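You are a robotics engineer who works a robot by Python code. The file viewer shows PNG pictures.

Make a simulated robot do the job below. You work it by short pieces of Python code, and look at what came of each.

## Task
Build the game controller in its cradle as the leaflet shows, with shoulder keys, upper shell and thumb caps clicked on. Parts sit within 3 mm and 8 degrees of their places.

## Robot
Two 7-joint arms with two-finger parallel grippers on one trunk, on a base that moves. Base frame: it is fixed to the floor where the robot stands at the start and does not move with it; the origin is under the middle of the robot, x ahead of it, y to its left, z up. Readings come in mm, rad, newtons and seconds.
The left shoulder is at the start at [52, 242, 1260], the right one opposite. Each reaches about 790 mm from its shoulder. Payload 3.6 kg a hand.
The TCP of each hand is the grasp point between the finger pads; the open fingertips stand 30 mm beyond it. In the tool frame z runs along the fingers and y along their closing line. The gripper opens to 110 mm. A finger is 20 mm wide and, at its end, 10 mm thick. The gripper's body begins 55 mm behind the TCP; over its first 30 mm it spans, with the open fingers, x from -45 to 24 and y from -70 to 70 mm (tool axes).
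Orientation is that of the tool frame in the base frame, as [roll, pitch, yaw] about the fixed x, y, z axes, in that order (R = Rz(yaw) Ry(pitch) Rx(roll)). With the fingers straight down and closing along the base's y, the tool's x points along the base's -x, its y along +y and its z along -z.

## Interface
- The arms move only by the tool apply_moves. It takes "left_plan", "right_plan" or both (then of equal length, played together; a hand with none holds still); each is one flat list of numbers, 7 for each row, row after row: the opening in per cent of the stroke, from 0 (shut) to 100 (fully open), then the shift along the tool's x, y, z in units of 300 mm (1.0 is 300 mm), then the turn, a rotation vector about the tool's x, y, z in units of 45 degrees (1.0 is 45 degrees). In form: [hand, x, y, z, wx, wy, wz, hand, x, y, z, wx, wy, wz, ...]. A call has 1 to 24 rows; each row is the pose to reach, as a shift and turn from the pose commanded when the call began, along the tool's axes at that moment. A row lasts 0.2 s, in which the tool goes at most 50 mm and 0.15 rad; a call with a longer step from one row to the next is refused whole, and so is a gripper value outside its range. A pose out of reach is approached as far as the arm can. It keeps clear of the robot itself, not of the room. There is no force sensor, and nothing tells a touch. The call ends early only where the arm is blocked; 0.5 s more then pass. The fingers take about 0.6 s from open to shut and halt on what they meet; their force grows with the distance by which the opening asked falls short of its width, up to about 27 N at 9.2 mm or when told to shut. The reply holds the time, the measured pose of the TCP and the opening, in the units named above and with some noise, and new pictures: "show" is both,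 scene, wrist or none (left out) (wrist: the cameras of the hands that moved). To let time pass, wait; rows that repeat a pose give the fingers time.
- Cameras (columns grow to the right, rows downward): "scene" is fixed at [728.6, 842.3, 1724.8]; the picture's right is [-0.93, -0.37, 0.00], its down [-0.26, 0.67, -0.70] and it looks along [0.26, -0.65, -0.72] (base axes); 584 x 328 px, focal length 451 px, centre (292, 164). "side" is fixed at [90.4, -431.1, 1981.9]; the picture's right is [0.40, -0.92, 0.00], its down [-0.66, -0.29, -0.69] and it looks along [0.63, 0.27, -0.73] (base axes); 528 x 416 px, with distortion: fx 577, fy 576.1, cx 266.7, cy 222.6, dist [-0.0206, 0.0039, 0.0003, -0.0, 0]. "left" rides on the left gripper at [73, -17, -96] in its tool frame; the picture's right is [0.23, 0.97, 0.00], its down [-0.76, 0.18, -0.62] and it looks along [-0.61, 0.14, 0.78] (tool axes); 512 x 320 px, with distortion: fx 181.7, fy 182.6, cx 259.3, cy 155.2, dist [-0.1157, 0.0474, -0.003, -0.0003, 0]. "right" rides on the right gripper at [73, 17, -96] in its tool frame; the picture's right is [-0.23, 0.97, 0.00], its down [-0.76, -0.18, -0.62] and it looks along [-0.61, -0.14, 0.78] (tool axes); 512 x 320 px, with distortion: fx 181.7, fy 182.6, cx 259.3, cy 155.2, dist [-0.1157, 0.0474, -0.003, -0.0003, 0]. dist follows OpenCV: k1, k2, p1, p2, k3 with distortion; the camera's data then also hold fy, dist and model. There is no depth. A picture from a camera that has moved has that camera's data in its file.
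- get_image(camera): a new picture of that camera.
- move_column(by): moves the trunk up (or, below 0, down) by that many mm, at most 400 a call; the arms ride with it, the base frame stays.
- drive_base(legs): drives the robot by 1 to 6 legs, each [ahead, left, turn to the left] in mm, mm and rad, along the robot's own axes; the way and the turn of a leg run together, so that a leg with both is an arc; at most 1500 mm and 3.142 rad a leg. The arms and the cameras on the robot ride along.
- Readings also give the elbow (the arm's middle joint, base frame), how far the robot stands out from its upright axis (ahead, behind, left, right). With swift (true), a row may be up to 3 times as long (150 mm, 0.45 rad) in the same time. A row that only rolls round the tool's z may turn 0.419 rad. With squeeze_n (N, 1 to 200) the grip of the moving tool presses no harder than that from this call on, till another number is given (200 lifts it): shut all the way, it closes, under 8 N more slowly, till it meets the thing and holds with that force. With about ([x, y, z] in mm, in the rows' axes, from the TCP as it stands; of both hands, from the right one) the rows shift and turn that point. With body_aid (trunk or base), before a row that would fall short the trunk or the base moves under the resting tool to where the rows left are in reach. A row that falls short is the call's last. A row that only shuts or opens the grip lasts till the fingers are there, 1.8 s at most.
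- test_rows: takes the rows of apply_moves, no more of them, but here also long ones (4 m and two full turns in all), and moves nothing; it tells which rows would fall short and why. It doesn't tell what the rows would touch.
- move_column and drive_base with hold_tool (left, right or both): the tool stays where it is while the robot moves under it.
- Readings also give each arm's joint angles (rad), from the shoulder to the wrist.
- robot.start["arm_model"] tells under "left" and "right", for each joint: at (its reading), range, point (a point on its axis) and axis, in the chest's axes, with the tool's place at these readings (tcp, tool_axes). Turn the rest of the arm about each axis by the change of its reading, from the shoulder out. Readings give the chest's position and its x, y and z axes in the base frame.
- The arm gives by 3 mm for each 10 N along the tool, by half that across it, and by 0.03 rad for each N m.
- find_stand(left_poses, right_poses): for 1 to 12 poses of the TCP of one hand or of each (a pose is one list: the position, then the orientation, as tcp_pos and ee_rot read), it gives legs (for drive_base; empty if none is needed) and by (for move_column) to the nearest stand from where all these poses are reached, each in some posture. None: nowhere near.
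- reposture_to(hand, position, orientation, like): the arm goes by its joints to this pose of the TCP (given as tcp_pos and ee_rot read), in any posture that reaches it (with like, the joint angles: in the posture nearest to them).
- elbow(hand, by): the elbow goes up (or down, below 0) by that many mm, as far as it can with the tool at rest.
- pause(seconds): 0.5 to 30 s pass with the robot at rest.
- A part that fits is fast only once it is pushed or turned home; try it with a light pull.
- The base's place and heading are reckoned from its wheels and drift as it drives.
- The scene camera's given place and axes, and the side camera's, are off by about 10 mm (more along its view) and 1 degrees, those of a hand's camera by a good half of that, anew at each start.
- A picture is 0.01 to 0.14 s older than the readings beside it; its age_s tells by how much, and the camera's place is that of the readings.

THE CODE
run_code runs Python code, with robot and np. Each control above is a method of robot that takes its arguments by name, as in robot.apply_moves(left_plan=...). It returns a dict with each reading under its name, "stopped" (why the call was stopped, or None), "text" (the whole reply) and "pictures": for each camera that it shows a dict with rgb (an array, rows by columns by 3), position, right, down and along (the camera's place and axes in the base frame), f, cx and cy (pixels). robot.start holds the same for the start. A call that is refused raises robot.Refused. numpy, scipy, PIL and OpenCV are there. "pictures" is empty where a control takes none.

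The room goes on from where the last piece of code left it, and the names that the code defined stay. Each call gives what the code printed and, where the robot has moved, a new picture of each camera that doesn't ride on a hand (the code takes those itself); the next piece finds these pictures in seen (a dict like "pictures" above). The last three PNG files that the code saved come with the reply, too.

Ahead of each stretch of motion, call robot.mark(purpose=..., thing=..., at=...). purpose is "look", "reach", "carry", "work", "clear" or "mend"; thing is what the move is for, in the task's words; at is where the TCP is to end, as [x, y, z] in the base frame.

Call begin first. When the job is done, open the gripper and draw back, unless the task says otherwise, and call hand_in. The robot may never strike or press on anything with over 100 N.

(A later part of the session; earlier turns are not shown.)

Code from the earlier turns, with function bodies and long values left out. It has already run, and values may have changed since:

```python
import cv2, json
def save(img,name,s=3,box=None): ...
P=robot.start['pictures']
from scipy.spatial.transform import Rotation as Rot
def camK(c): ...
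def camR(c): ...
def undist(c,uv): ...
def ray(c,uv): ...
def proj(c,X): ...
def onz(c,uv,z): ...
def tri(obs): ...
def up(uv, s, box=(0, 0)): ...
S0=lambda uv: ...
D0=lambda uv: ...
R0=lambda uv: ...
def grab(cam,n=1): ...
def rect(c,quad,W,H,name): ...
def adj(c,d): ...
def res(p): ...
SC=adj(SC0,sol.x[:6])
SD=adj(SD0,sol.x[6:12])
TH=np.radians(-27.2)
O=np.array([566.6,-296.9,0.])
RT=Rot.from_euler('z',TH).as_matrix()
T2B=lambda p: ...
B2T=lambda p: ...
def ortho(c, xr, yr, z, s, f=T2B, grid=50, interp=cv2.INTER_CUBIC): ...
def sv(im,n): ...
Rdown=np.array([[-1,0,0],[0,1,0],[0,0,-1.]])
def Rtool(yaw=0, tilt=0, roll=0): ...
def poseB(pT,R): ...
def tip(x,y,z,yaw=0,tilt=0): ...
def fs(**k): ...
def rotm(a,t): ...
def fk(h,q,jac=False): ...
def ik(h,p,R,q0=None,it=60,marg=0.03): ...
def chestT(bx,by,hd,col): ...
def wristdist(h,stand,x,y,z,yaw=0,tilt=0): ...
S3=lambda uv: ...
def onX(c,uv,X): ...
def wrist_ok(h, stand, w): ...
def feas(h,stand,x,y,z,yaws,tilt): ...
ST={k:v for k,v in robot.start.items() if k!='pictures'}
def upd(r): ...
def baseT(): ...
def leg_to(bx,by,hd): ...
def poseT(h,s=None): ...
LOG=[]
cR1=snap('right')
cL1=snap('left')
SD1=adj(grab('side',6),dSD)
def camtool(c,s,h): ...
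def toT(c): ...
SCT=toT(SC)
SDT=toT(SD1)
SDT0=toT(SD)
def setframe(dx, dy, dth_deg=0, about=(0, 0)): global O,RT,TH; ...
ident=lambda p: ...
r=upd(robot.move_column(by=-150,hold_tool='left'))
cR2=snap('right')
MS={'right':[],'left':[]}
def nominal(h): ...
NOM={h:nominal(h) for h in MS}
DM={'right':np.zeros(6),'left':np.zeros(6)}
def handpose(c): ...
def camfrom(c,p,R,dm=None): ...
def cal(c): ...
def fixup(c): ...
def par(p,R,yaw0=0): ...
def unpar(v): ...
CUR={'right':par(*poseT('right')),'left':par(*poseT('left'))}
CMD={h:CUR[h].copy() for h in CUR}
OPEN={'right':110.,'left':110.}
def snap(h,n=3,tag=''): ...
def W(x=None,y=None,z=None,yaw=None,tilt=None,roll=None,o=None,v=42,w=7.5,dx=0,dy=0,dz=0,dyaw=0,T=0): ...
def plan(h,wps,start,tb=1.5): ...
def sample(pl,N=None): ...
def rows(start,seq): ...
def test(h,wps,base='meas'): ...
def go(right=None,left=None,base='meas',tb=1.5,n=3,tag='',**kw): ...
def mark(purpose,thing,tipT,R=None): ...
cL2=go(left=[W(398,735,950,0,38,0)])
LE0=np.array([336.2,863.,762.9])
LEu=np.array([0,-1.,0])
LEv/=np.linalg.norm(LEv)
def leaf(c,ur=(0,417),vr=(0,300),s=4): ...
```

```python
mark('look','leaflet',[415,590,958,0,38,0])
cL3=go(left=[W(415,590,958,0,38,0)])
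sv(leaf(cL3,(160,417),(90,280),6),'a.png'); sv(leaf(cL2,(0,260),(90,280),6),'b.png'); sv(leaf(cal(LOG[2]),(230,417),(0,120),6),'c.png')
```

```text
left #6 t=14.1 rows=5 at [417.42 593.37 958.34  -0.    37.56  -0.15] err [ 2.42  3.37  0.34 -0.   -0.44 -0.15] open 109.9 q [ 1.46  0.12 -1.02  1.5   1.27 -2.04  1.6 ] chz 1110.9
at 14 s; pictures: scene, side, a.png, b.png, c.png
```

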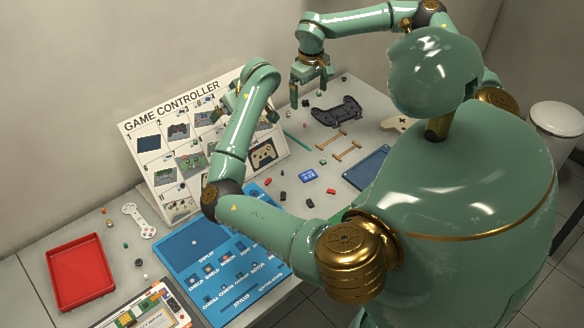

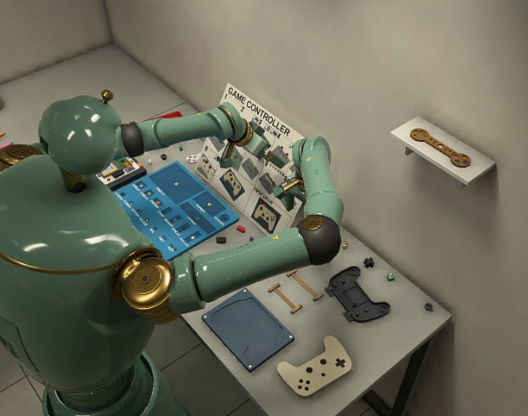

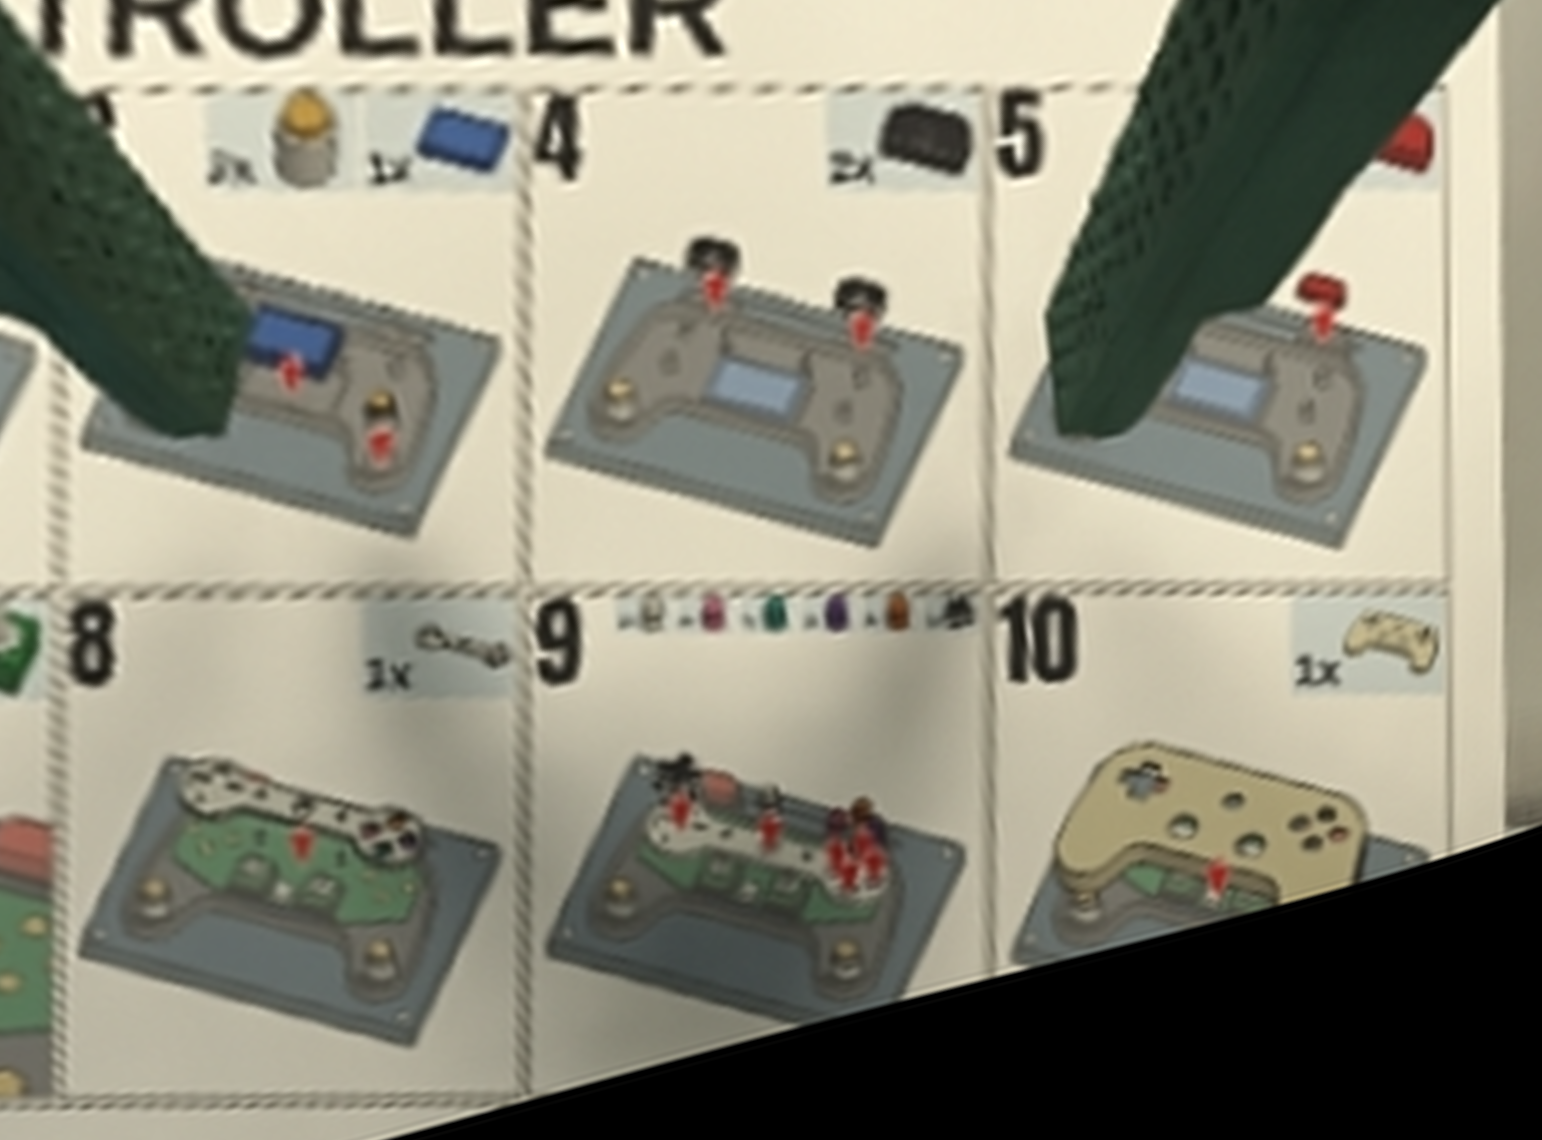

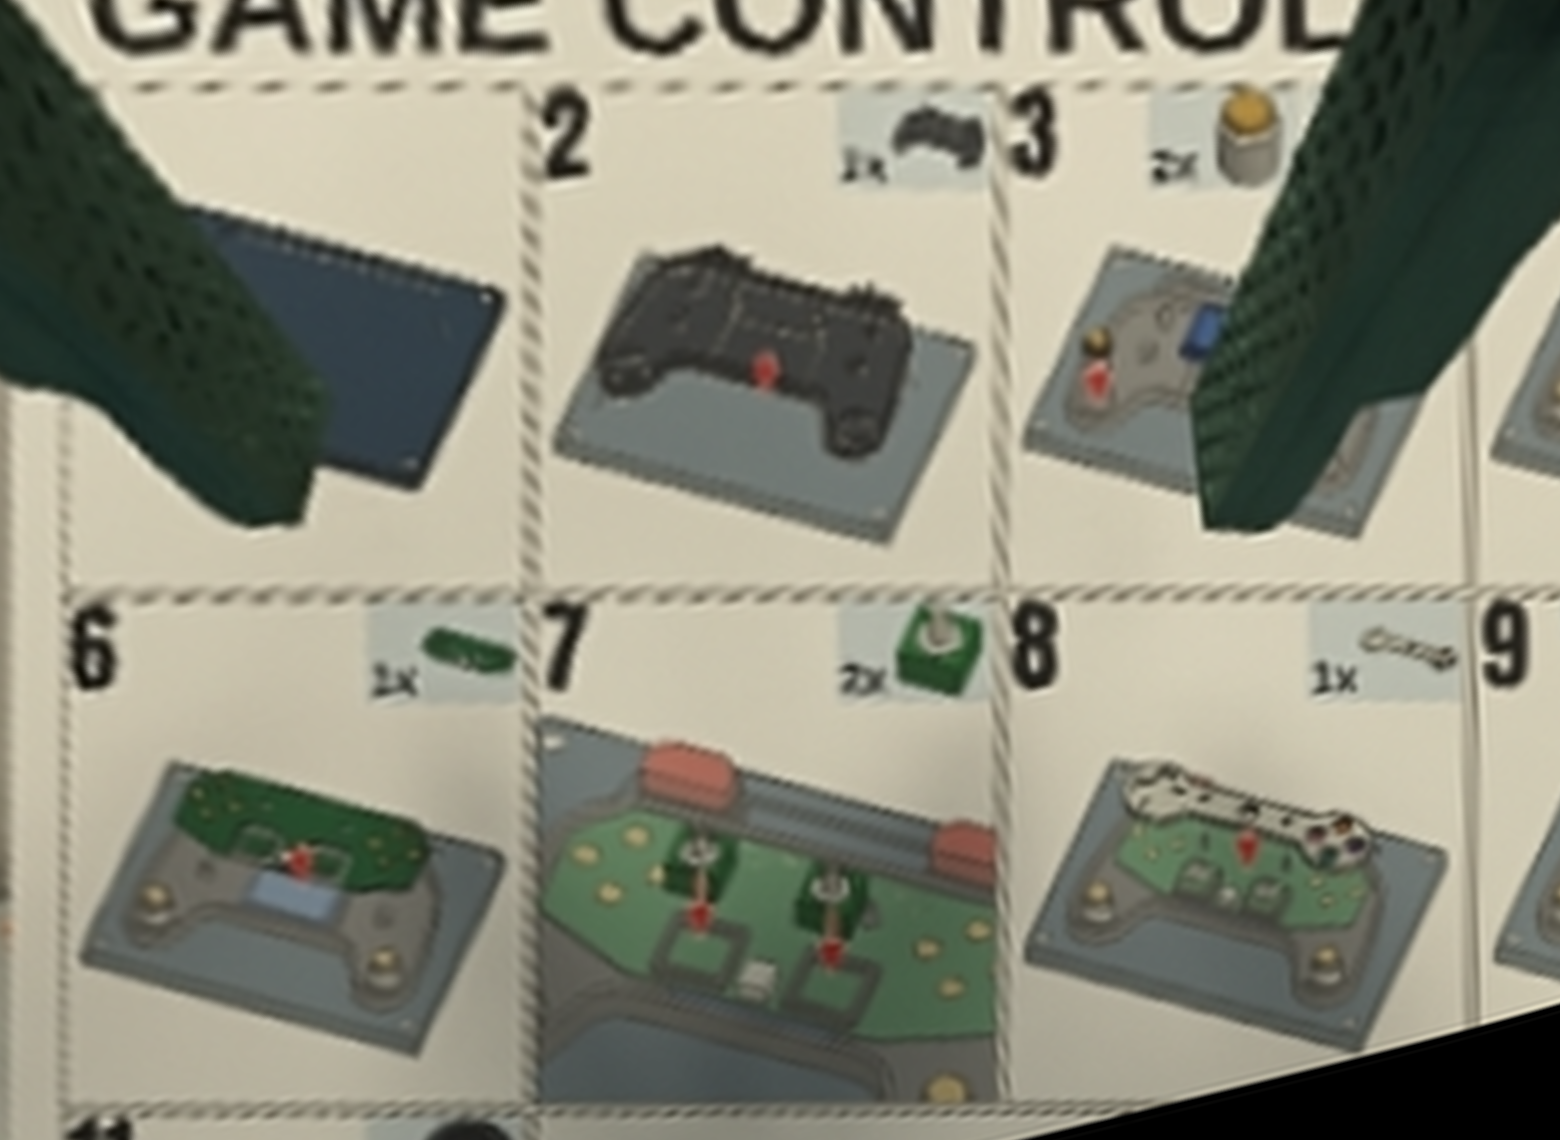

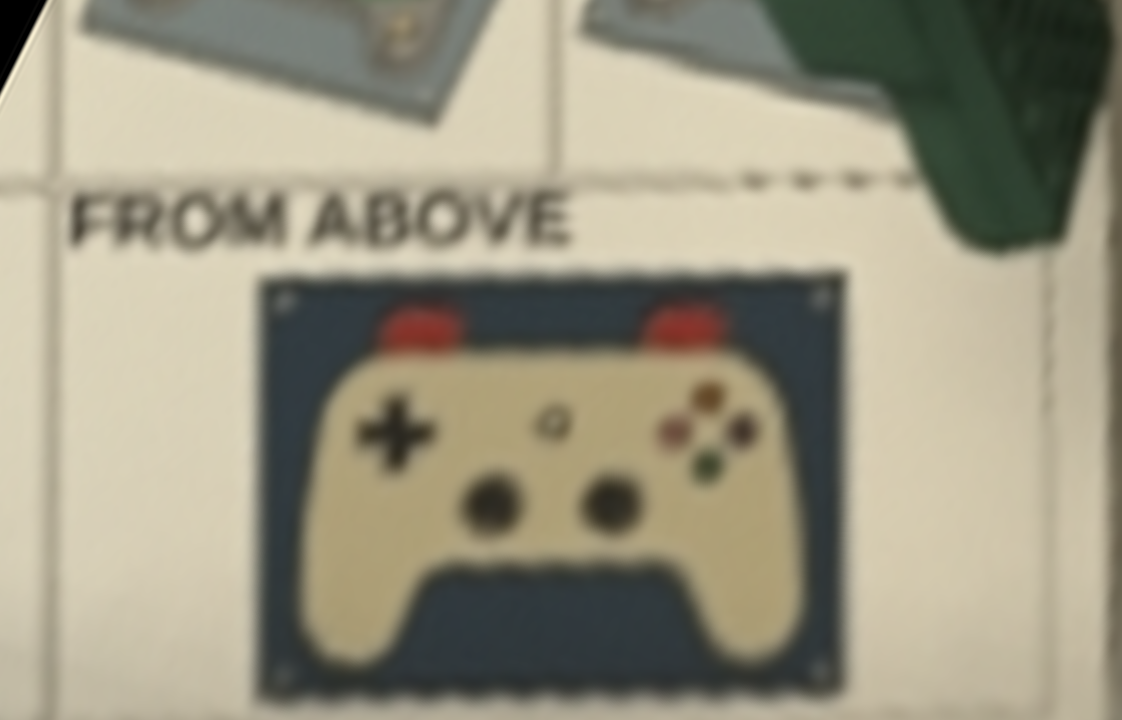

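```python
mark('reach','lower shell',[367,197,850])
cR3,cL4=go(right=[W(367,197,850,-101.5,0,0,o=100)],left=[W(330,700,930,0,25,0),W(290,940,880,10,15,0,o=60)])
save(cR3,'a.png',3); save(cL4,'b.png',3); sv(ortho(cR3,(280,520),(80,360),766,5,ident,20),'c.png')
```

```text
right #7 t=17.9 rows=16 at [ 367.36  197.47  848.36 -101.39    0.19    0.03] err [ 0.36  0.47 -1.64  0.11  0.19  0.03] open 100.1 q [ 1.89  0.99 -1.83  1.47 -2.01  1.67 -1.29] chz 1111.4
left #8 t=17.9 rows=16 at [290.1  937.81 879.67   9.87  15.34  -0.15] err [ 0.1  -2.19 -0.33 -0.13  0.34 -0.15] open 60.0 q [ 1.12  0.94 -0.68  1.75  1.8  -2.11  1.31] chz 1111.4
at 18 s; pictures: scene, side, a.png, b.png, c.png
```

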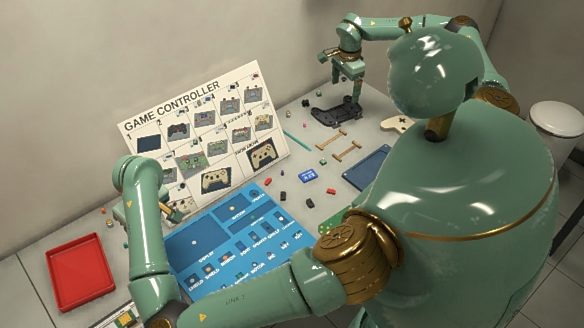

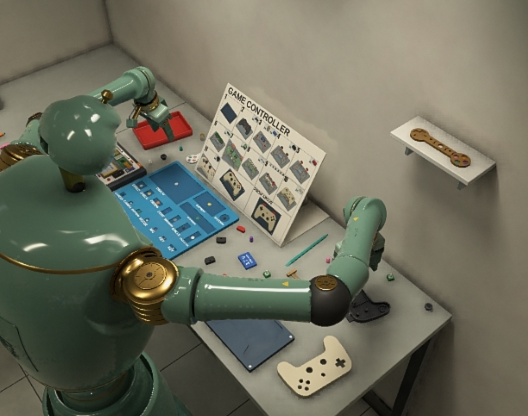

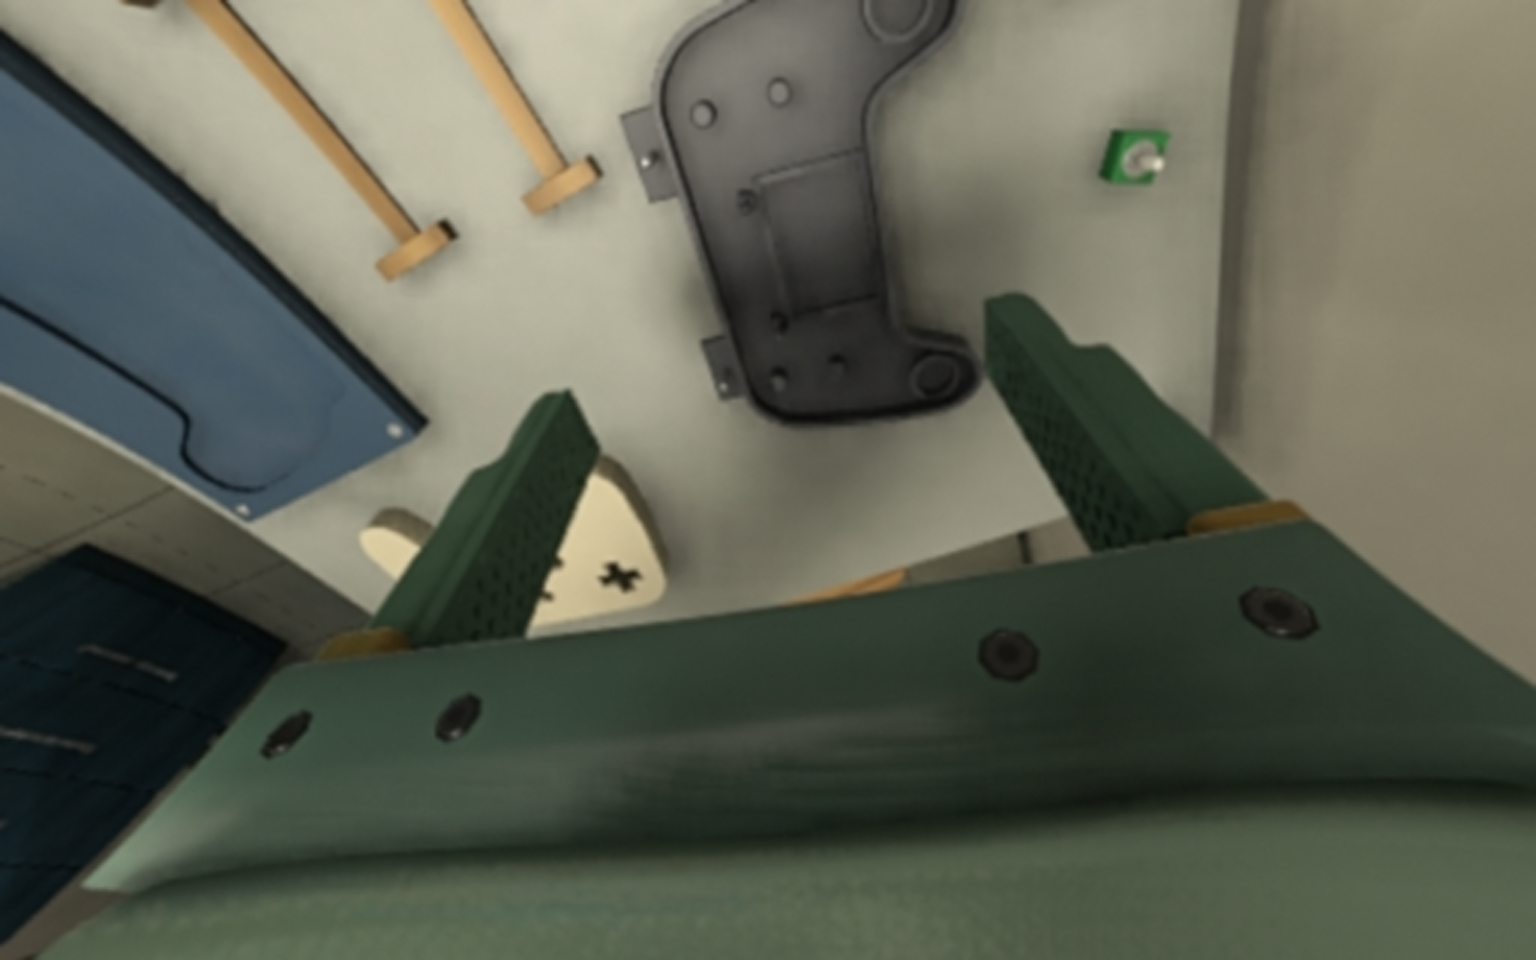

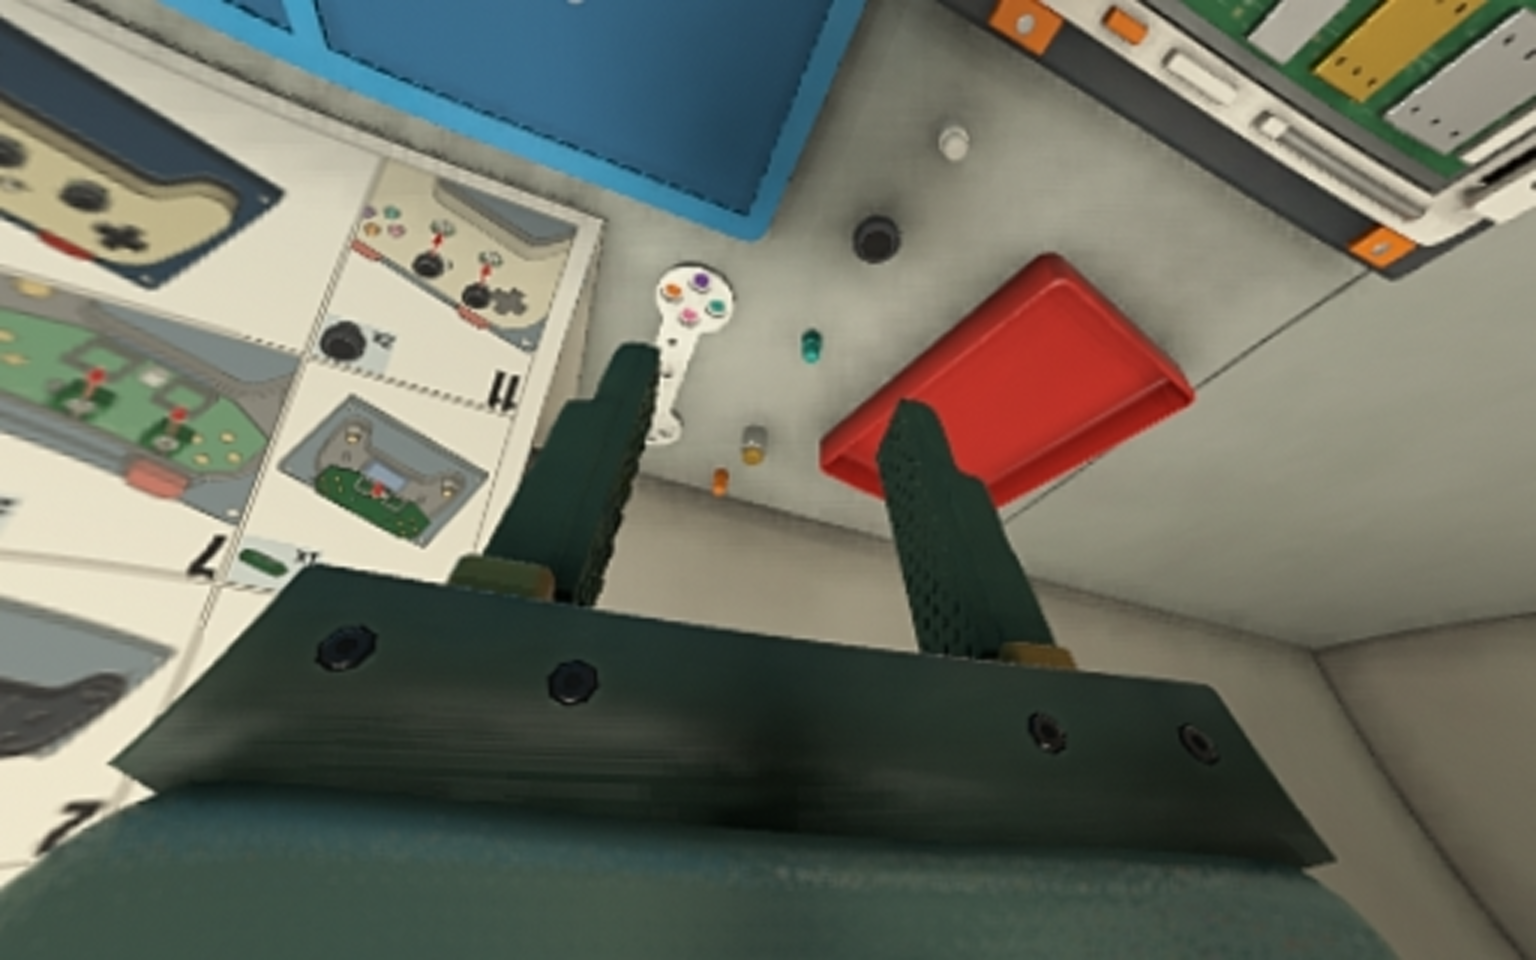

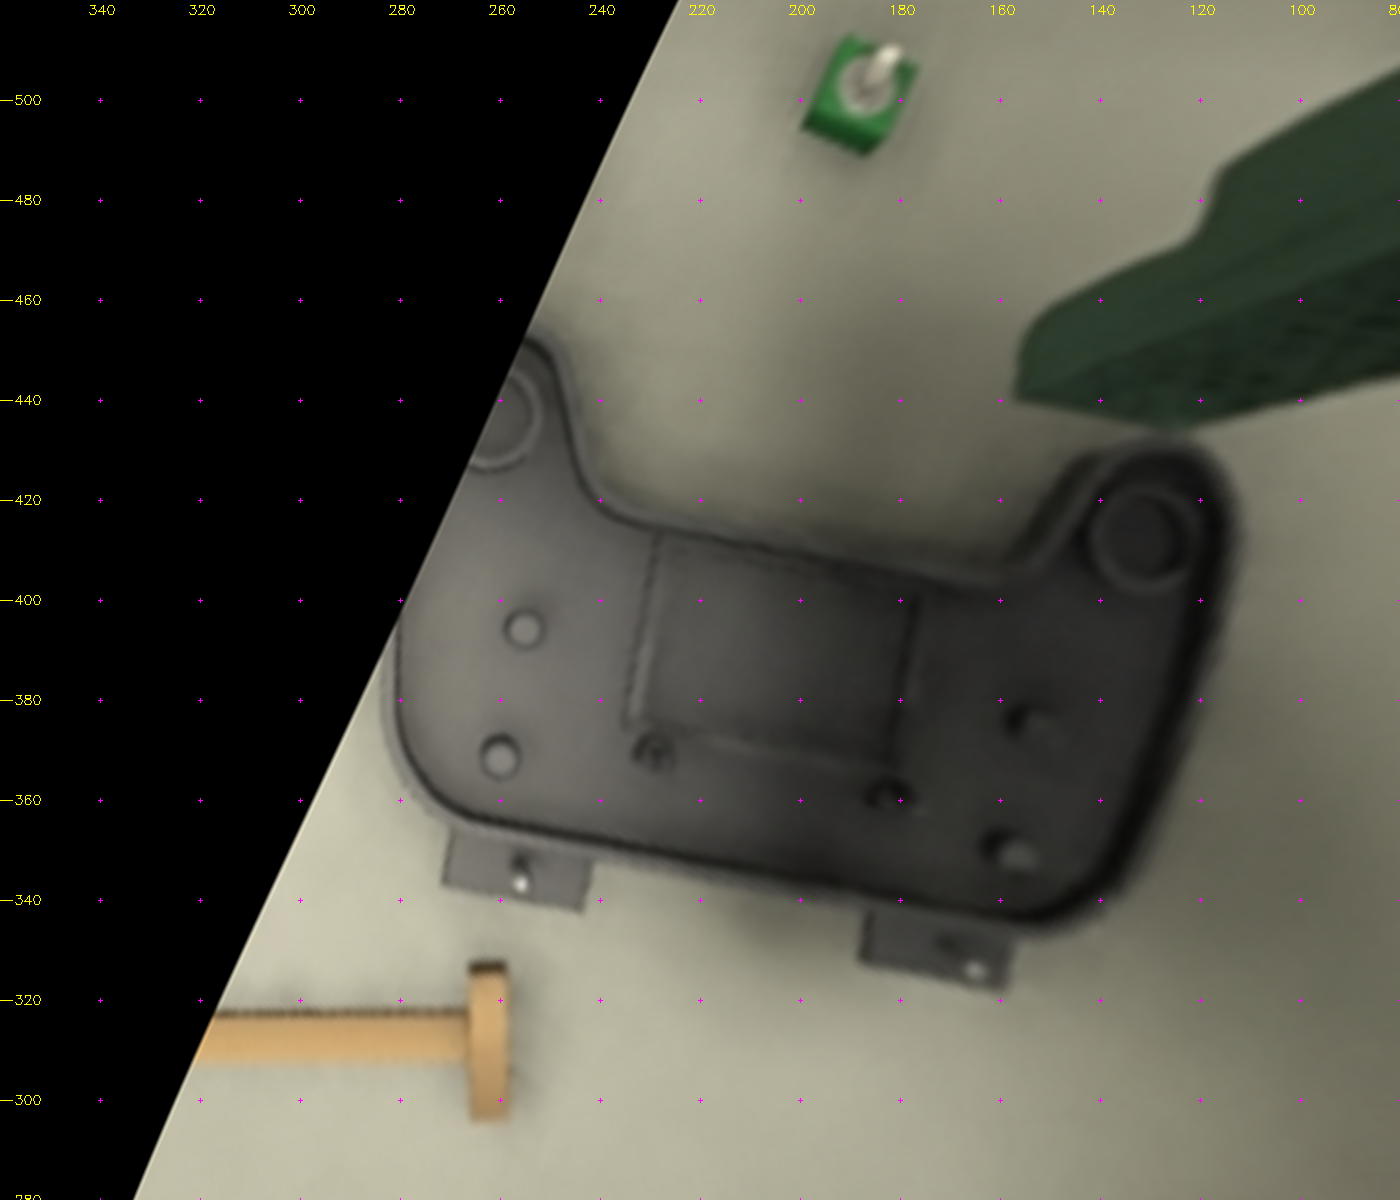

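```python
def crop(c,box,s=8,gam=1.0,grid=10,pts=None,lines=None):
    x0,y0,x1,y1=[int(v) for v in box]
    W_,H_=(x1-x0)*s,(y1-y0)*s
    uu,vv=np.meshgrid((np.arange(W_)+.5)/s-.5+x0,(np.arange(H_)+.5)/s-.5+y0)
    im=cv2.remap(c['rgb'],uu.astype(np.float32),vv.astype(np.float32),cv2.INTER_CUBIC)
    if gam!=1: im=(255*(im/255.)**gam).astype(np.uint8)
    f=lambda uv:(np.array(uv)-[x0,y0]+.5)*s-.5
    if grid:
        for u in range(-(-x0//grid)*grid,x1,grid):
            a=int(f((u,0))[0]); cv2.line(im,(a,0),(a,8),(255,255,0),1); cv2.putText(im,str(u),(a-12,20),0,0.4,(255,255,0),1)
        for v in range(-(-y0//grid)*grid,y1,grid):
            a=int(f((0,v))[1]); cv2.line(im,(0,a),(8,a),(255,255,0),1); cv2.putText(im,str(v),(10,a+4),0,0.4,(255,255,0),1)
    for uv in (pts if pts is not None else []):
        cv2.drawMarker(im,tuple(int(round(a)) for a in f(uv)),(255,0,255),cv2.MARKER_CROSS,9,1)
    cols=[(255,0,255),(0,255,255),(255,255,0),(0,255,0),(255,128,0)]
    for i,L in enumerate(lines or []):
        col=cols[0]
        if isinstance(L,tuple): L,col=L[0],cols[L[1]]
        cv2.polylines(im,[np.round(f(L)*16).astype(np.int32)],False,col,1,cv2.LINE_AA,4)
    return im
def tile(ims,cols=2):
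    h=max(i.shape[0] for i in ims); w=max(i.shape[1] for i in ims); n=-(-len(ims)//cols)
    o=np.zeros((n*(h+4),cols*(w+4),3),np.uint8)
    for k,i in enumerate(ims): o[(k//cols)*(h+4):(k//cols)*(h+4)+i.shape[0],(k%cols)*(w+4):(k%cols)*(w+4)+i.shape[1]]=i
    return o
def toolpts(c,X): return np.array(X,float).reshape(-1,3)@c['R'].T+c['p']
def fingerlines(c,w):
    return [proj(c,toolpts(c,[[10,s*w/2,z] for z in np.linspace(-50,30,9)]+[[-10,s*w/2,z] for z in np.linspace(30,-50,9)])) for s in(-1,1)]
c=cal(LOG[2]); cl=cal(LOG[5])
sv(tile([crop(c,(110,115,210,220),7,0.6,lines=fingerlines(c,110)),crop(c,(320,85,420,190),7,0.6,lines=fingerlines(c,110)),
 crop(cl,(110,95,210,200),7,0.6,lines=fingerlines(cl,110)),crop(cl,(305,125,405,230),7,0.6,lines=fingerlines(cl,110))]),'a.png')
```

```text
at 18 s; pictures: a.png
```

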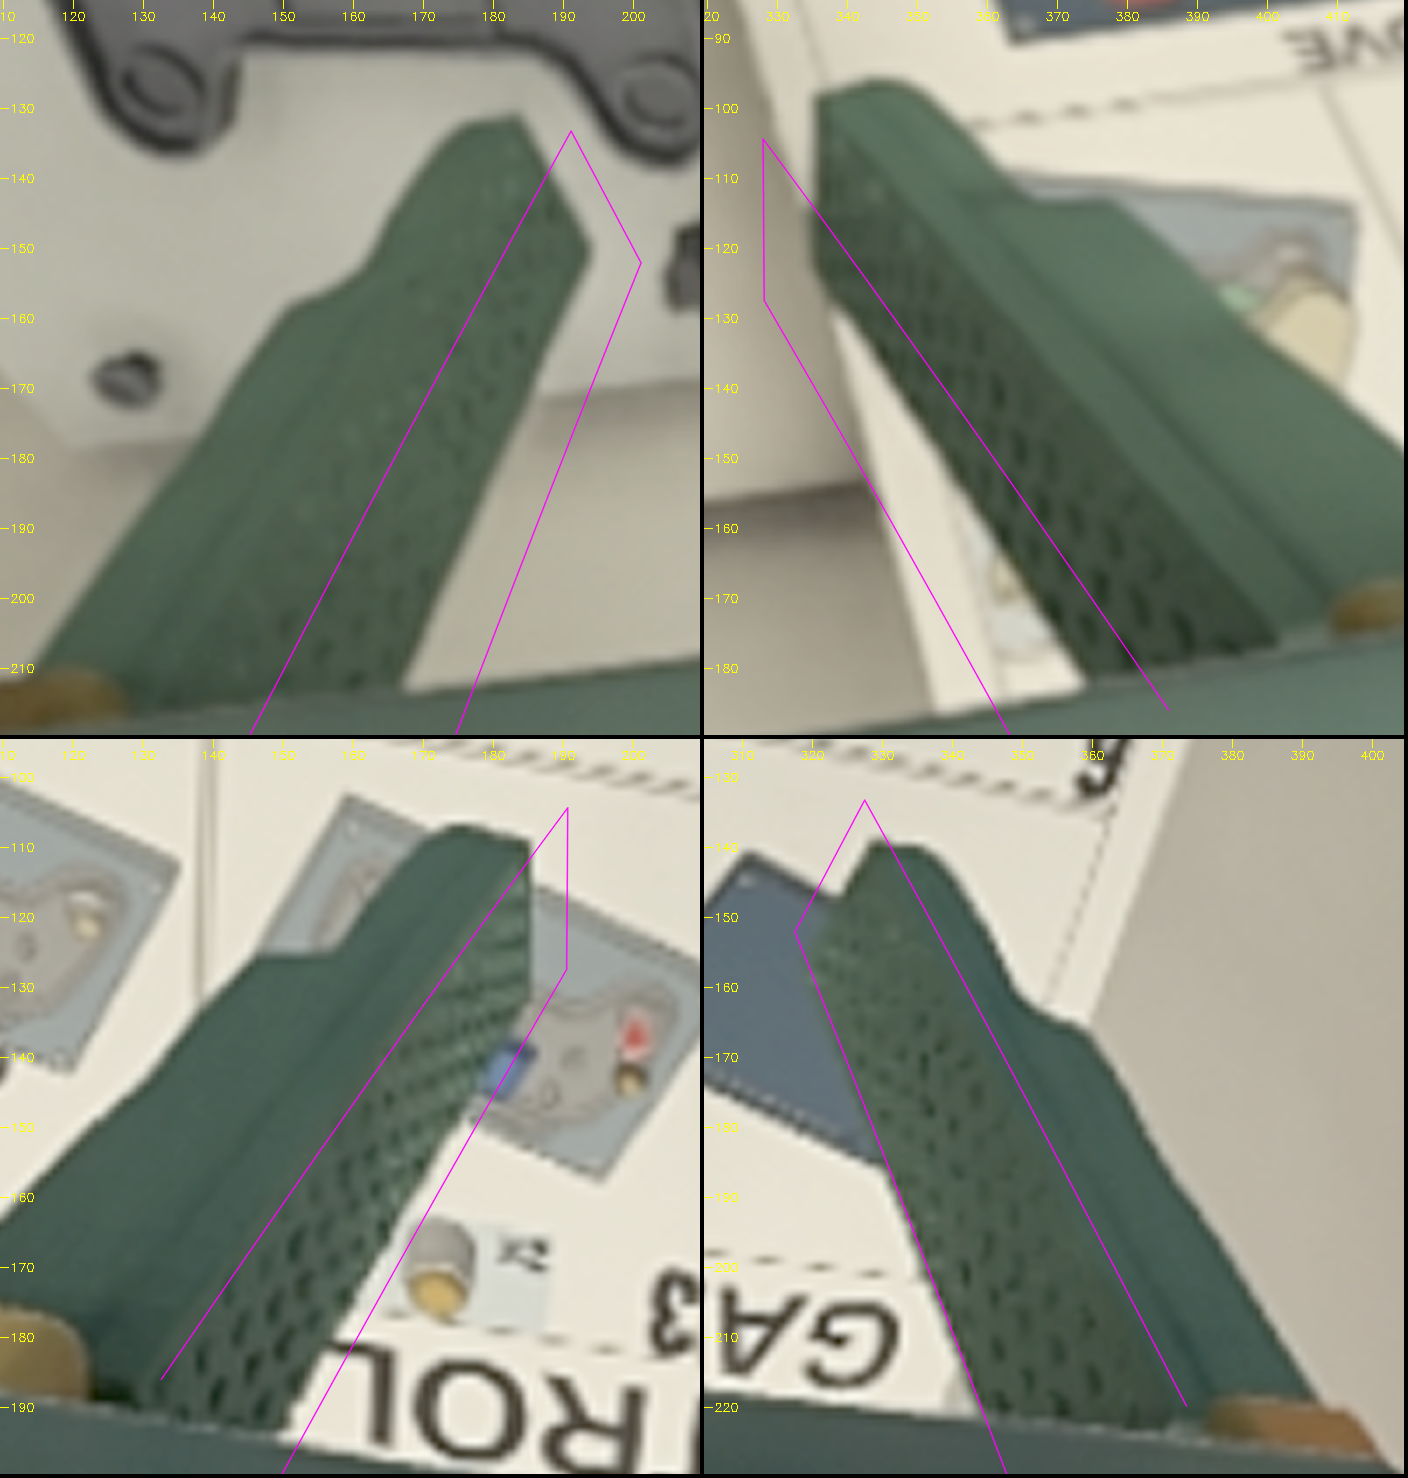

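```python
def gray(im): return cv2.cvtColor(im,cv2.COLOR_RGB2GRAY).astype(np.float32)
def handmask(c):
    # true where the robot's own hand is not seen
    m=np.ones(c['rgb'].shape[:2],np.uint8)
    if 'hand' not in c: return m
    w=c.get('open',110.)
    for s in(-1,1):
        X=[[x,s*y,z] for x in(-14,14) for y in(w/2-3,w/2+20) for z in(-55,34)]
        cv2.fillConvexPoly(m,cv2.convexHull(proj(c,toolpts(c,X)).round().astype(np.int32)),0)
    e=[(0,232),(100,212),(440,165),(512,200),(512,320),(0,320)] if c['hand']=='right' else [(0,225),(62,170),(100,180),(405,215),(512,290),(512,320),(0,320)]
    cv2.fillPoly(m,[np.array(e,np.int32)],0); m[:2]=0;m[:,:2]=0;m[:,-2:]=0
    return m
def planeimg(c,o,eu,ev,U,V,s):
    uu,vv=np.meshgrid(np.arange(0,U,1/s),np.arange(0,V,1/s)); X=o+uu.reshape(-1,1)*eu+vv.reshape(-1,1)*ev
    uv=proj(c,X).astype(np.float32); mx,my=uv[:,0].reshape(uu.shape),uv[:,1].reshape(uu.shape)
    q=(X-c['position'])@camR(c); ok=((q[:,2]>10)&(np.hypot(q[:,0],q[:,1])<2.2*q[:,2])).reshape(uu.shape)
    g=cv2.remap(gray(c['rgb']),mx,my,cv2.INTER_CUBIC); m=cv2.remap(handmask(c),mx,my,cv2.INTER_NEAREST)*ok
    sc=1/np.sqrt(np.abs(np.gradient(mx,axis=1)*np.gradient(my,axis=0)-np.gradient(mx,axis=0)*np.gradient(my,axis=1))+1e-9)/s
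    return g,m,sc
def subpk(R):
    _,v,_,(x,y)=cv2.minMaxLoc(R)
    if x in(0,R.shape[1]-1) or y in(0,R.shape[0]-1): return 0,0,0
    dx=(R[y,x-1]-R[y,x+1])/(2*(R[y,x-1]-2*v+R[y,x+1])); dy=(R[y-1,x]-R[y+1,x])/(2*(R[y-1,x]-2*v+R[y+1,x]))
    return v,x+dx,y+dy
def planetracks(cams,o,eu,ev,U,V,s=2,ph=13,sr=14,step=17,thr=0.85):
    I={k:planeimg(c,o,eu,ev,U,V,s) for k,c in cams.items()}; out=[]; h=int(ph*s); R_=int(sr*s)
    for u in np.arange(ph+1,U-ph-1,step):
      for v in np.arange(ph+1,V-ph-1,step):
        x,y=int(u*s),int(v*s); vis=[k for k in I if I[k][1][y-h:y+h+1,x-h:x+h+1].all()]
        if len(vis)<2: continue
        ref=min(vis,key=lambda k:I[k][2][y,x]); t=I[ref][0][y-h:y+h+1,x-h:x+h+1]
        tb=cv2.GaussianBlur(t,(0,0),2.5); gy,gx=np.gradient(tb); ev_=np.linalg.eigvalsh([[(gx*gx).mean(),(gx*gy).mean()],[(gx*gy).mean(),(gy*gy).mean()]])
        if ev_[0]<2.0 or ev_[0]<0.15*ev_[1]: continue
        X=o+x/s*eu+y/s*ev; tr=[(ref,proj(cams[ref],X)[0])]
        for k in vis:
            if k==ref: continue
            sg=np.sqrt(max(I[k][2][y,x]**2-I[ref][2][y,x]**2,0.01))*0.6*s
            tt=cv2.GaussianBlur(I[ref][0][max(y-h-8,0):y+h+9,max(x-h-8,0):x+h+9],(0,0),sg)[y-h-max(y-h-8,0):,x-h-max(x-h-8,0):][:2*h+1,:2*h+1]
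            y0,x0=max(y-h-R_,0),max(x-h-R_,0)
            val,px,py=subpk(cv2.matchTemplate(I[k][0][y0:y+h+R_+1,x0:x+h+R_+1],tt,cv2.TM_CCOEFF_NORMED))
            if val>thr: tr.append((k,proj(cams[k],o+(x0+px+h)/s*eu+(y0+py+h)/s*ev)[0]))
        if len(tr)>=2: out.append((X,tr))
    return out
for c in LOG: c.setdefault('open',c['st'][c['hand']+'_opening'])
from collections import Counter
cams={i:cal(LOG[i]) for i in(0,1,2,3,5,6,8)}; cams['sc']=SCT; cams['sd']=SDT0
TL=planetracks(cams,LE0,LEu,LEv,417,300)
TM=planetracks({k:cams[k] for k in(1,3,8,'sc','sd')},np.array([25,930,769.5]),np.array([0,-1.,0]),np.array([1.,0,0]),330,295,thr=0.8)
print(len(TL),Counter(k for X,t in TL for k,uv in t)); print(len(TM),Counter(k for X,t in TM for k,uv in t))
sv(tile([crop(cal(LOG[7]),(60,40,260,190),5,0.7),crop(cal(LOG[2]),(100,10,300,160),5,0.7)],1),'a.png')
```

```text
code23:19: RuntimeWarning: overflow encountered in multiply
  sc=1/np.sqrt(np.abs(np.gradient(mx,axis=1)*np.gradient(my,axis=0)-np.gradient(mx,axis=0)*np.gradient(my,axis=1))+1e-9)/s
code23:19: RuntimeWarning: invalid value encountered in subtract
  sc=1/np.sqrt(np.abs(np.gradient(mx,axis=1)*np.gradient(my,axis=0)-np.gradient(mx,axis=0)*np.gradient(my,axis=1))+1e-9)/s
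229 Counter({'sd': 225, 'sc': 222, 0: 109, 6: 95, 5: 81, 1: 67, 3: 66, 8: 39, 2: 33})
112 Counter({'sc': 111, 'sd': 108, 3: 56, 1: 56})
at 18 s; pictures: a.png
```

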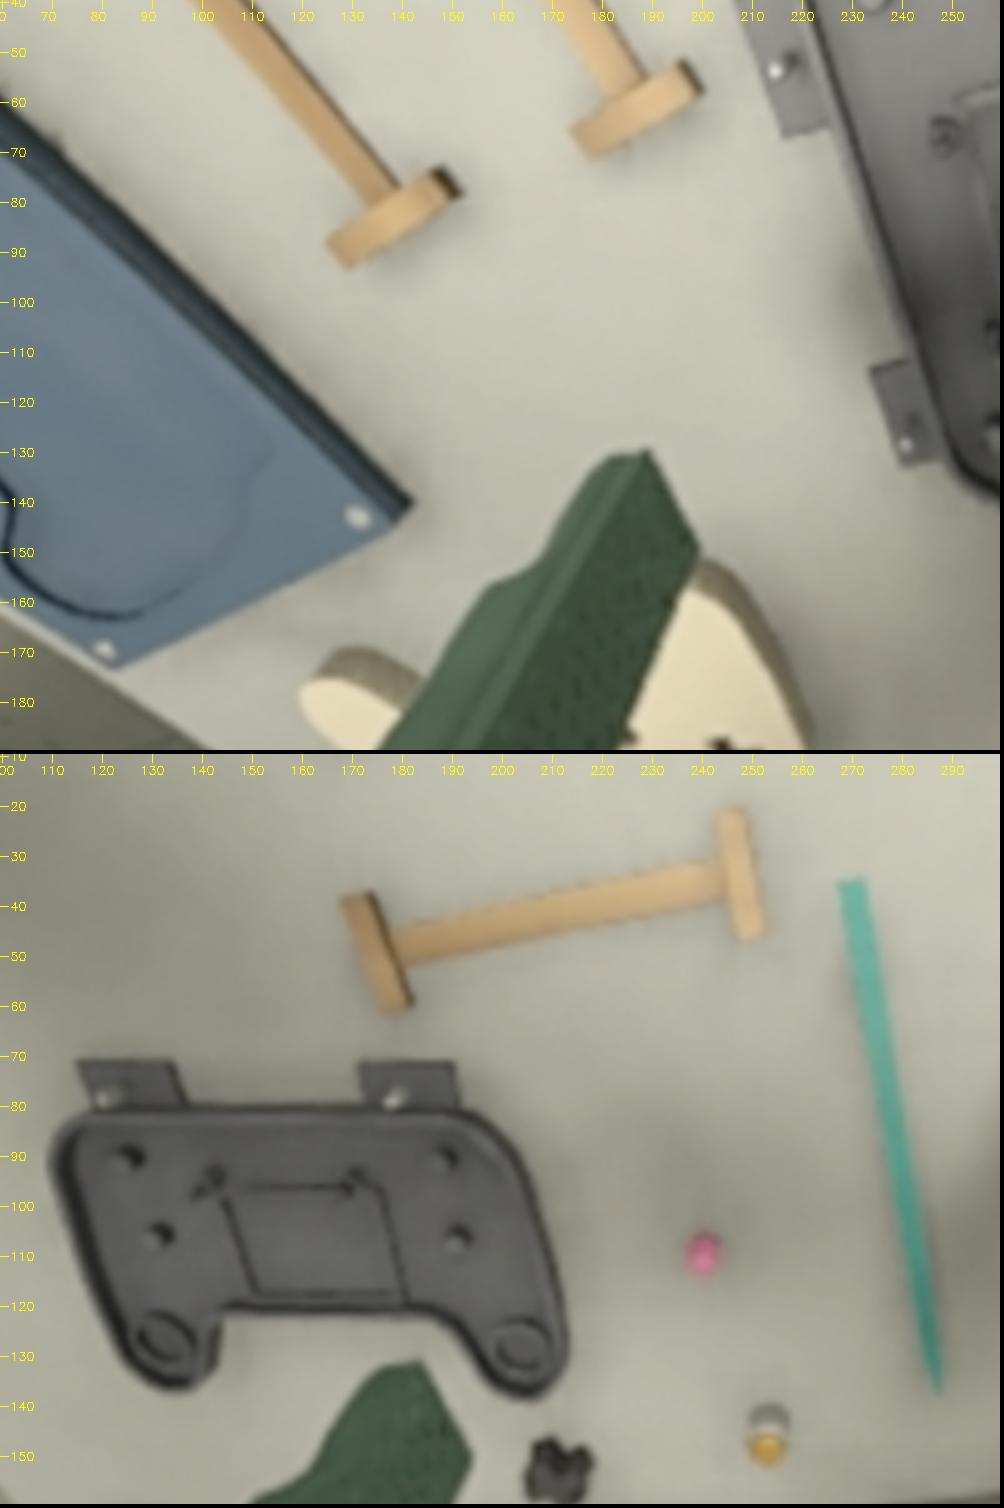

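```python
import warnings; warnings.filterwarnings('ignore')
from scipy.sparse import lil_matrix
def blob(c,uv,r=3.0,sign=1,ch=None):
    g=gray(c['rgb']) if ch is None else c['rgb'].astype(np.float32)@np.float32(ch)
    uv=np.array(uv,float); k=int(r*2+3); x0,y0=max(int(round(uv[0]))-k,0),max(int(round(uv[1]))-k,0); p=g[y0:y0+2*k+1,x0:x0+2*k+1]*sign
    yy,xx=np.mgrid[y0:y0+p.shape[0],x0:x0+p.shape[1]]
    for i in range(10):
        d=np.hypot(xx-uv[0],yy-uv[1]); bg=np.median(p[(d>r)&(d<r+1.6)]); pk=p[d<=r].max()
        w=np.clip(p-bg-0.25*(pk-bg),0,None)*np.clip(r+.5-d,0,1); uv=np.array([(w*xx).sum(),(w*yy).sum()])/w.sum()
    return uv
o2=lambda c,x,y,z=766: proj(c,[x,y,z])[0]
oo=lambda c,px,py: o2(c,560-(py+.5)/2.2,600-(px+.5)/2.2)
c7=cal(LOG[7]); c2=cal(LOG[2]); c0=cal(LOG[0])
MAN={
'scrFR':[(7,blob(c7,(131.2,142.8),3.5)),('sd',blob(SDT,oo(SDT,854,864),2.5)),('sc',blob(SCT,oo(SCT,879,862),2))],
'scrNR':[(7,blob(c7,(80.4,169.6),3)),('sd',blob(SDT,oo(SDT,854,1141),2.5)),('sc',blob(SCT,oo(SCT,877,1140),2))],
'scrFL':[('sd',blob(SDT,oo(SDT,458,864),2.5)),('sc',blob(SCT,oo(SCT,481,862),2.5))],
'scrNL':[('sd',blob(SDT,oo(SDT,458,1141),2.5)),('sc',blob(SCT,oo(SCT,481,1140),2.5))],
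'pinL':[(7,(214.8,53.6)),(2,(178.4,79.0))],'pinR':[(7,(240.8,128.2)),(2,(120.2,78.8))],
'tabLi':[(7,(216.2,67.4)),(2,(171,71.2)),('sd',oo(SDT,803,521))],'tabRi':[(7,(233.2,113.2)),(2,(134.4,70.8)),('sd',oo(SDT,925,543))],'tabRo':[(7,(239.8,133)),(2,(114.8,70.8))],
'HfR':[(7,(186,62.2)),(2,(174.4,39.8)),('sd',oo(SDT,755,572))],'HnR':[(7,(137.2,84)),('sd',oo(SDT,738,721))],
'HfL':[(2,(247.8,23.8)),(0,R0((757,86))),('sd',oo(SDT,528,572))],
'cross':[(7,R0((619,577))),('sd',oo(SDT,1136,770)),('sc',oo(SCT,1173,764))],
'ringR':[(7,R0((935,375))),(2,(132.8,126.5))],
'postL1':[(7,R0((703,113))),(2,(187.6,90.8))],'postL2':[(7,R0((778,91))),(2,(190.6,107.2))],
}
FING=[('right',110,(1,-1),(184.0,130.9)),('right',110,(-1,-1),(194.1,150.0)),('right',110,(1,1),(335.3,98.4)),('right',110,(-1,1),(335.3,122.9)),
('left',110,(1,-1),(185.4,109.1)),('left',110,(-1,-1),(185.6,132.3)),('left',110,(1,1),(328.7,139.4)),('left',110,(-1,1),(319.9,157.0)),
('right',100,(1,-1),(189.2,129.2)),('right',100,(-1,-1),(199.8,149.6)),('left',60,(1,-1),R0((660,347))),('left',60,(1,1),R0((902,399))),('left',60,(-1,1),R0((877,457)))]
SCR=[('left',k,R0(u)) for k,u in zip((-1,-2,2,1),[(346,648),(573,682),(1048,732),(1198,743)])]+[('right',k,R0(u)) for k,u in zip((-1,-2,2,1),[(286,733),(458,718),(1008,655),(1279,612)])]
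def runBA(TL,TM,MAN,spos=0.3,srot=0.0007,verbose=True,extra=None):
    tr=[t for X,t in TL]+[t for X,t in TM]+list(MAN.values())
    cur=lambda k: {'sc':SCT,'sd':SDT}[k] if isinstance(k,str) else cal(LOG[k])
    X0=np.array([X for X,t in TL]+[X for X,t in TM]+[tri([(cur(k),uv) for k,uv in t])[0] for t in MAN.values()])
    keys=sorted({k for t in tr for k,uv in t},key=str); nk=len(keys); nL,nM=len(TL),len(TM)
    ob={k:(np.array([i for i,t in enumerate(tr) for kk,uv in t if kk==k]),np.array([uv for t in tr for kk,uv in t if kk==k])) for k in keys}
    NG=12+12; off=NG+6*nk; nrm=np.cross(LEu,LEv)
    def cam(p,j,k):
        d=p[NG+6*j:NG+6*j+6]
        if isinstance(k,str): return adj(cur(k),d)
        c=LOG[k]; return camfrom(c,c['p']+d[:3],Rot.from_rotvec(d[3:]).as_matrix()@c['R'],p[:6] if c['hand']=='right' else p[6:12])
    def f(p,struct=False):
        X=p[off:].reshape(-1,3); r=[]; dep=[]
        for j,k in enumerate(keys):
            e=(proj(cam(p,j,k),X[ob[k][0]])-ob[k][1])/np.where(ob[k][0]>=nL+nM,0.35,0.3)[:,None]; r.append(e.ravel()); dep+=list(np.repeat(ob[k][0],2))
        g=p[12:24]; q=X[:nL]-LE0
        r.append((q@nrm-g[0]-g[1]*(q@LEu)/400-g[2]*(q@LEv)/300)/0.3); dep+=list(range(nL))
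        r.append((X[nL:nL+nM,2]-769-g[3])/0.7); dep+=list(range(nL,nL+nM))
        t={h:camfrom(LOG[0 if h=='right' else 1],np.zeros(3),np.eye(3),p[:6] if h=='right' else p[6:12]) for h in DM}
        e=[(proj(t[h],[s[0]*(10+g[4]),s[1]*(w/2+g[5]),30+g[6]])[0]-uv)/0.35 for h,w,s,uv in FING]
        e+=[(proj(t[h],[24+g[7],np.sign(k)*(40+g[8] if abs(k)==1 else 25+g[9]),-66+g[10]])[0]-uv)/0.5 for h,k,uv in SCR]
        e+=[p[:3]/8,p[3:6]/0.012,p[6:9]/8,p[9:12]/0.012,g[4:7]/[.5,.3,.5],g[7:11]/10,[g[11]]]
        for j,k in enumerate(keys): e.append(p[NG+6*j:NG+6*j+6]/([20]*3+[.03]*3 if isinstance(k,str) else [spos]*3+[srot]*3))
        r.append(np.concatenate(e)); r=np.concatenate(r)
        return (r,np.array(dep)) if struct else r
    p=np.r_[DM['right'],DM['left'],np.zeros(12+6*nk),X0.ravel()]
    r,dep=f(p,True); step=np.r_[([1e-3]*3+[1e-5]*3)*2,[1e-3]*12,([1e-3]*3+[1e-5]*3)*nk]
    import scipy.sparse as sp, scipy.sparse.linalg as spl
    for it in range(14):
        r=f(p); J=np.zeros((len(r),off))
        for i in range(off): q=p.copy(); q[i]+=step[i]; J[:,i]=(f(q)-r)/step[i]
        B=[]
        for a in range(3):
            q=p.copy(); q[off+a::3]+=1e-3; d=(f(q)-r)[:len(dep)]/1e-3; B.append(sp.csr_matrix((d,(np.arange(len(dep)),dep*3+a)),shape=(len(r),len(p)-off)))
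        w=np.ones(len(r))
        if it>1: w[:len(dep)]=1/np.sqrt(1+(r[:len(dep)]/1.5)**2)
        J=sp.diags(w)@sp.hstack([sp.csr_matrix(J),B[0]+B[1]+B[2]]); H=(J.T@J).toarray(); H+=1e-6*np.eye(len(p))
        p=p-np.linalg.solve(H,J.T@(w*r))
    sd=np.sqrt(np.diag(np.linalg.inv(H))); X=p[off:].reshape(-1,3); u=np.array([1,1,1,57.3,57.3,57.3]); r=f(p)
    if verbose:
        print('R',p[:6]*u,sd[:6]*u); print('L',p[6:12]*u,sd[6:12]*u); print('g',p[12:24])
        for j,k in enumerate(keys):
            e=proj(cam(p,j,k),X[ob[k][0]])-ob[k][1]; print(k,p[NG+6*j:NG+6*j+6]*u,'med px',np.median(np.linalg.norm(e,axis=1)).round(2),len(e))
        print('fing',r[len(dep):len(dep)+2*len(FING)+2*len(SCR)].round(1))
        for n_,x in zip(MAN,X[nL+nM:]): print(n_,x,end='; ')
    return p,{k:cam(p,j,k) for j,k in enumerate(keys)},X
pBA,cBA,XBA=runBA(TL,TM,MAN,1.0,0.002)
```

```text
R [-8.49 -1.25  8.65  0.03  0.01  0.12] [0.37 0.19 0.63 0.06 0.13 0.08]
L [ 0.59  0.32  5.74 -0.18  0.15 -0.05] [0.39 0.21 0.64 0.06 0.12 0.07]
g [-6.63 -1.88 -2.88 -8.8  -0.43  0.94 -0.6  -1.09  6.49  0.48  2.07  0.  ]
0 [ 0.84  0.5   0.29  0.06  0.01 -0.07] med px 0.09 110
1 [ 0.73  0.78 -0.01  0.02 -0.06 -0.01] med px 0.05 123
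2 [ 0.94  0.42 -0.35 -0.06  0.02 -0.07] med px 0.07 43
3 [-0.07 -0.11  0.71  0.01 -0.03  0.01] med px 0.05 122
5 [-1.27  0.62 -0.26 -0.02  0.06  0.02] med px 0.05 81
6 [-2.03 -1.26  0.34  0.01 -0.   -0.07] med px 0.08 95
7 [ 1.21  0.04 -0.61 -0.   -0.04 -0.01] med px 0.1 13
8 [-0.36 -0.95 -0.11  0.01 -0.   -0.04] med px 0.05 39
sc [-2.96 -2.57 -4.35  0.15 -0.09  0.36] med px 0.1 338
sd [ 7.82 -9.46  0.89 -0.07  0.06  0.33] med px 0.1 343
fing [-1.3 -0.1  1.   1.5  0.4 -1.  -0.6 -0.5  0.2  0.6  0.4 -1.3  1.4 -1.5 -1.9  0.2  0.6  0.8  0.5 -0.5  1.   2.1 -0.1 -0.1  0.2 -0.3 -0.   0.  -0.2
  0.3 -0.7 -0.3  0.2 -0.  -0.2  0.4 -0.3 -0.5  0.2 -0.  -0.2  0.1]
scrFR [171.82 205.69 761.83]; scrNR [ 45.47 204.77 761.28]; scrFL [170.68 385.64 762.23]; scrNL [ 44.23 384.97 761.78]; pinL [344.47 248.47 766.73]; pinR [328.   162.42 767.31]; tabLi [334.37 234.98 751.42]; tabRi [323.88 178.33 750.89]; tabRo [318.04 149.25 752.33]; HfR [308.3  254.35 755.24]; HnR [240.35 261.61 754.74]; HfL [308.05 358.77 754.48]; cross [213.78  76.44 765.07]; ringR [411.14 120.46 751.57]; postL1 [366.82 252.13 756.49]; postL2 [392.22 247.57 759.68];
at 18 s; pictures: none, as the robot has not moved
```

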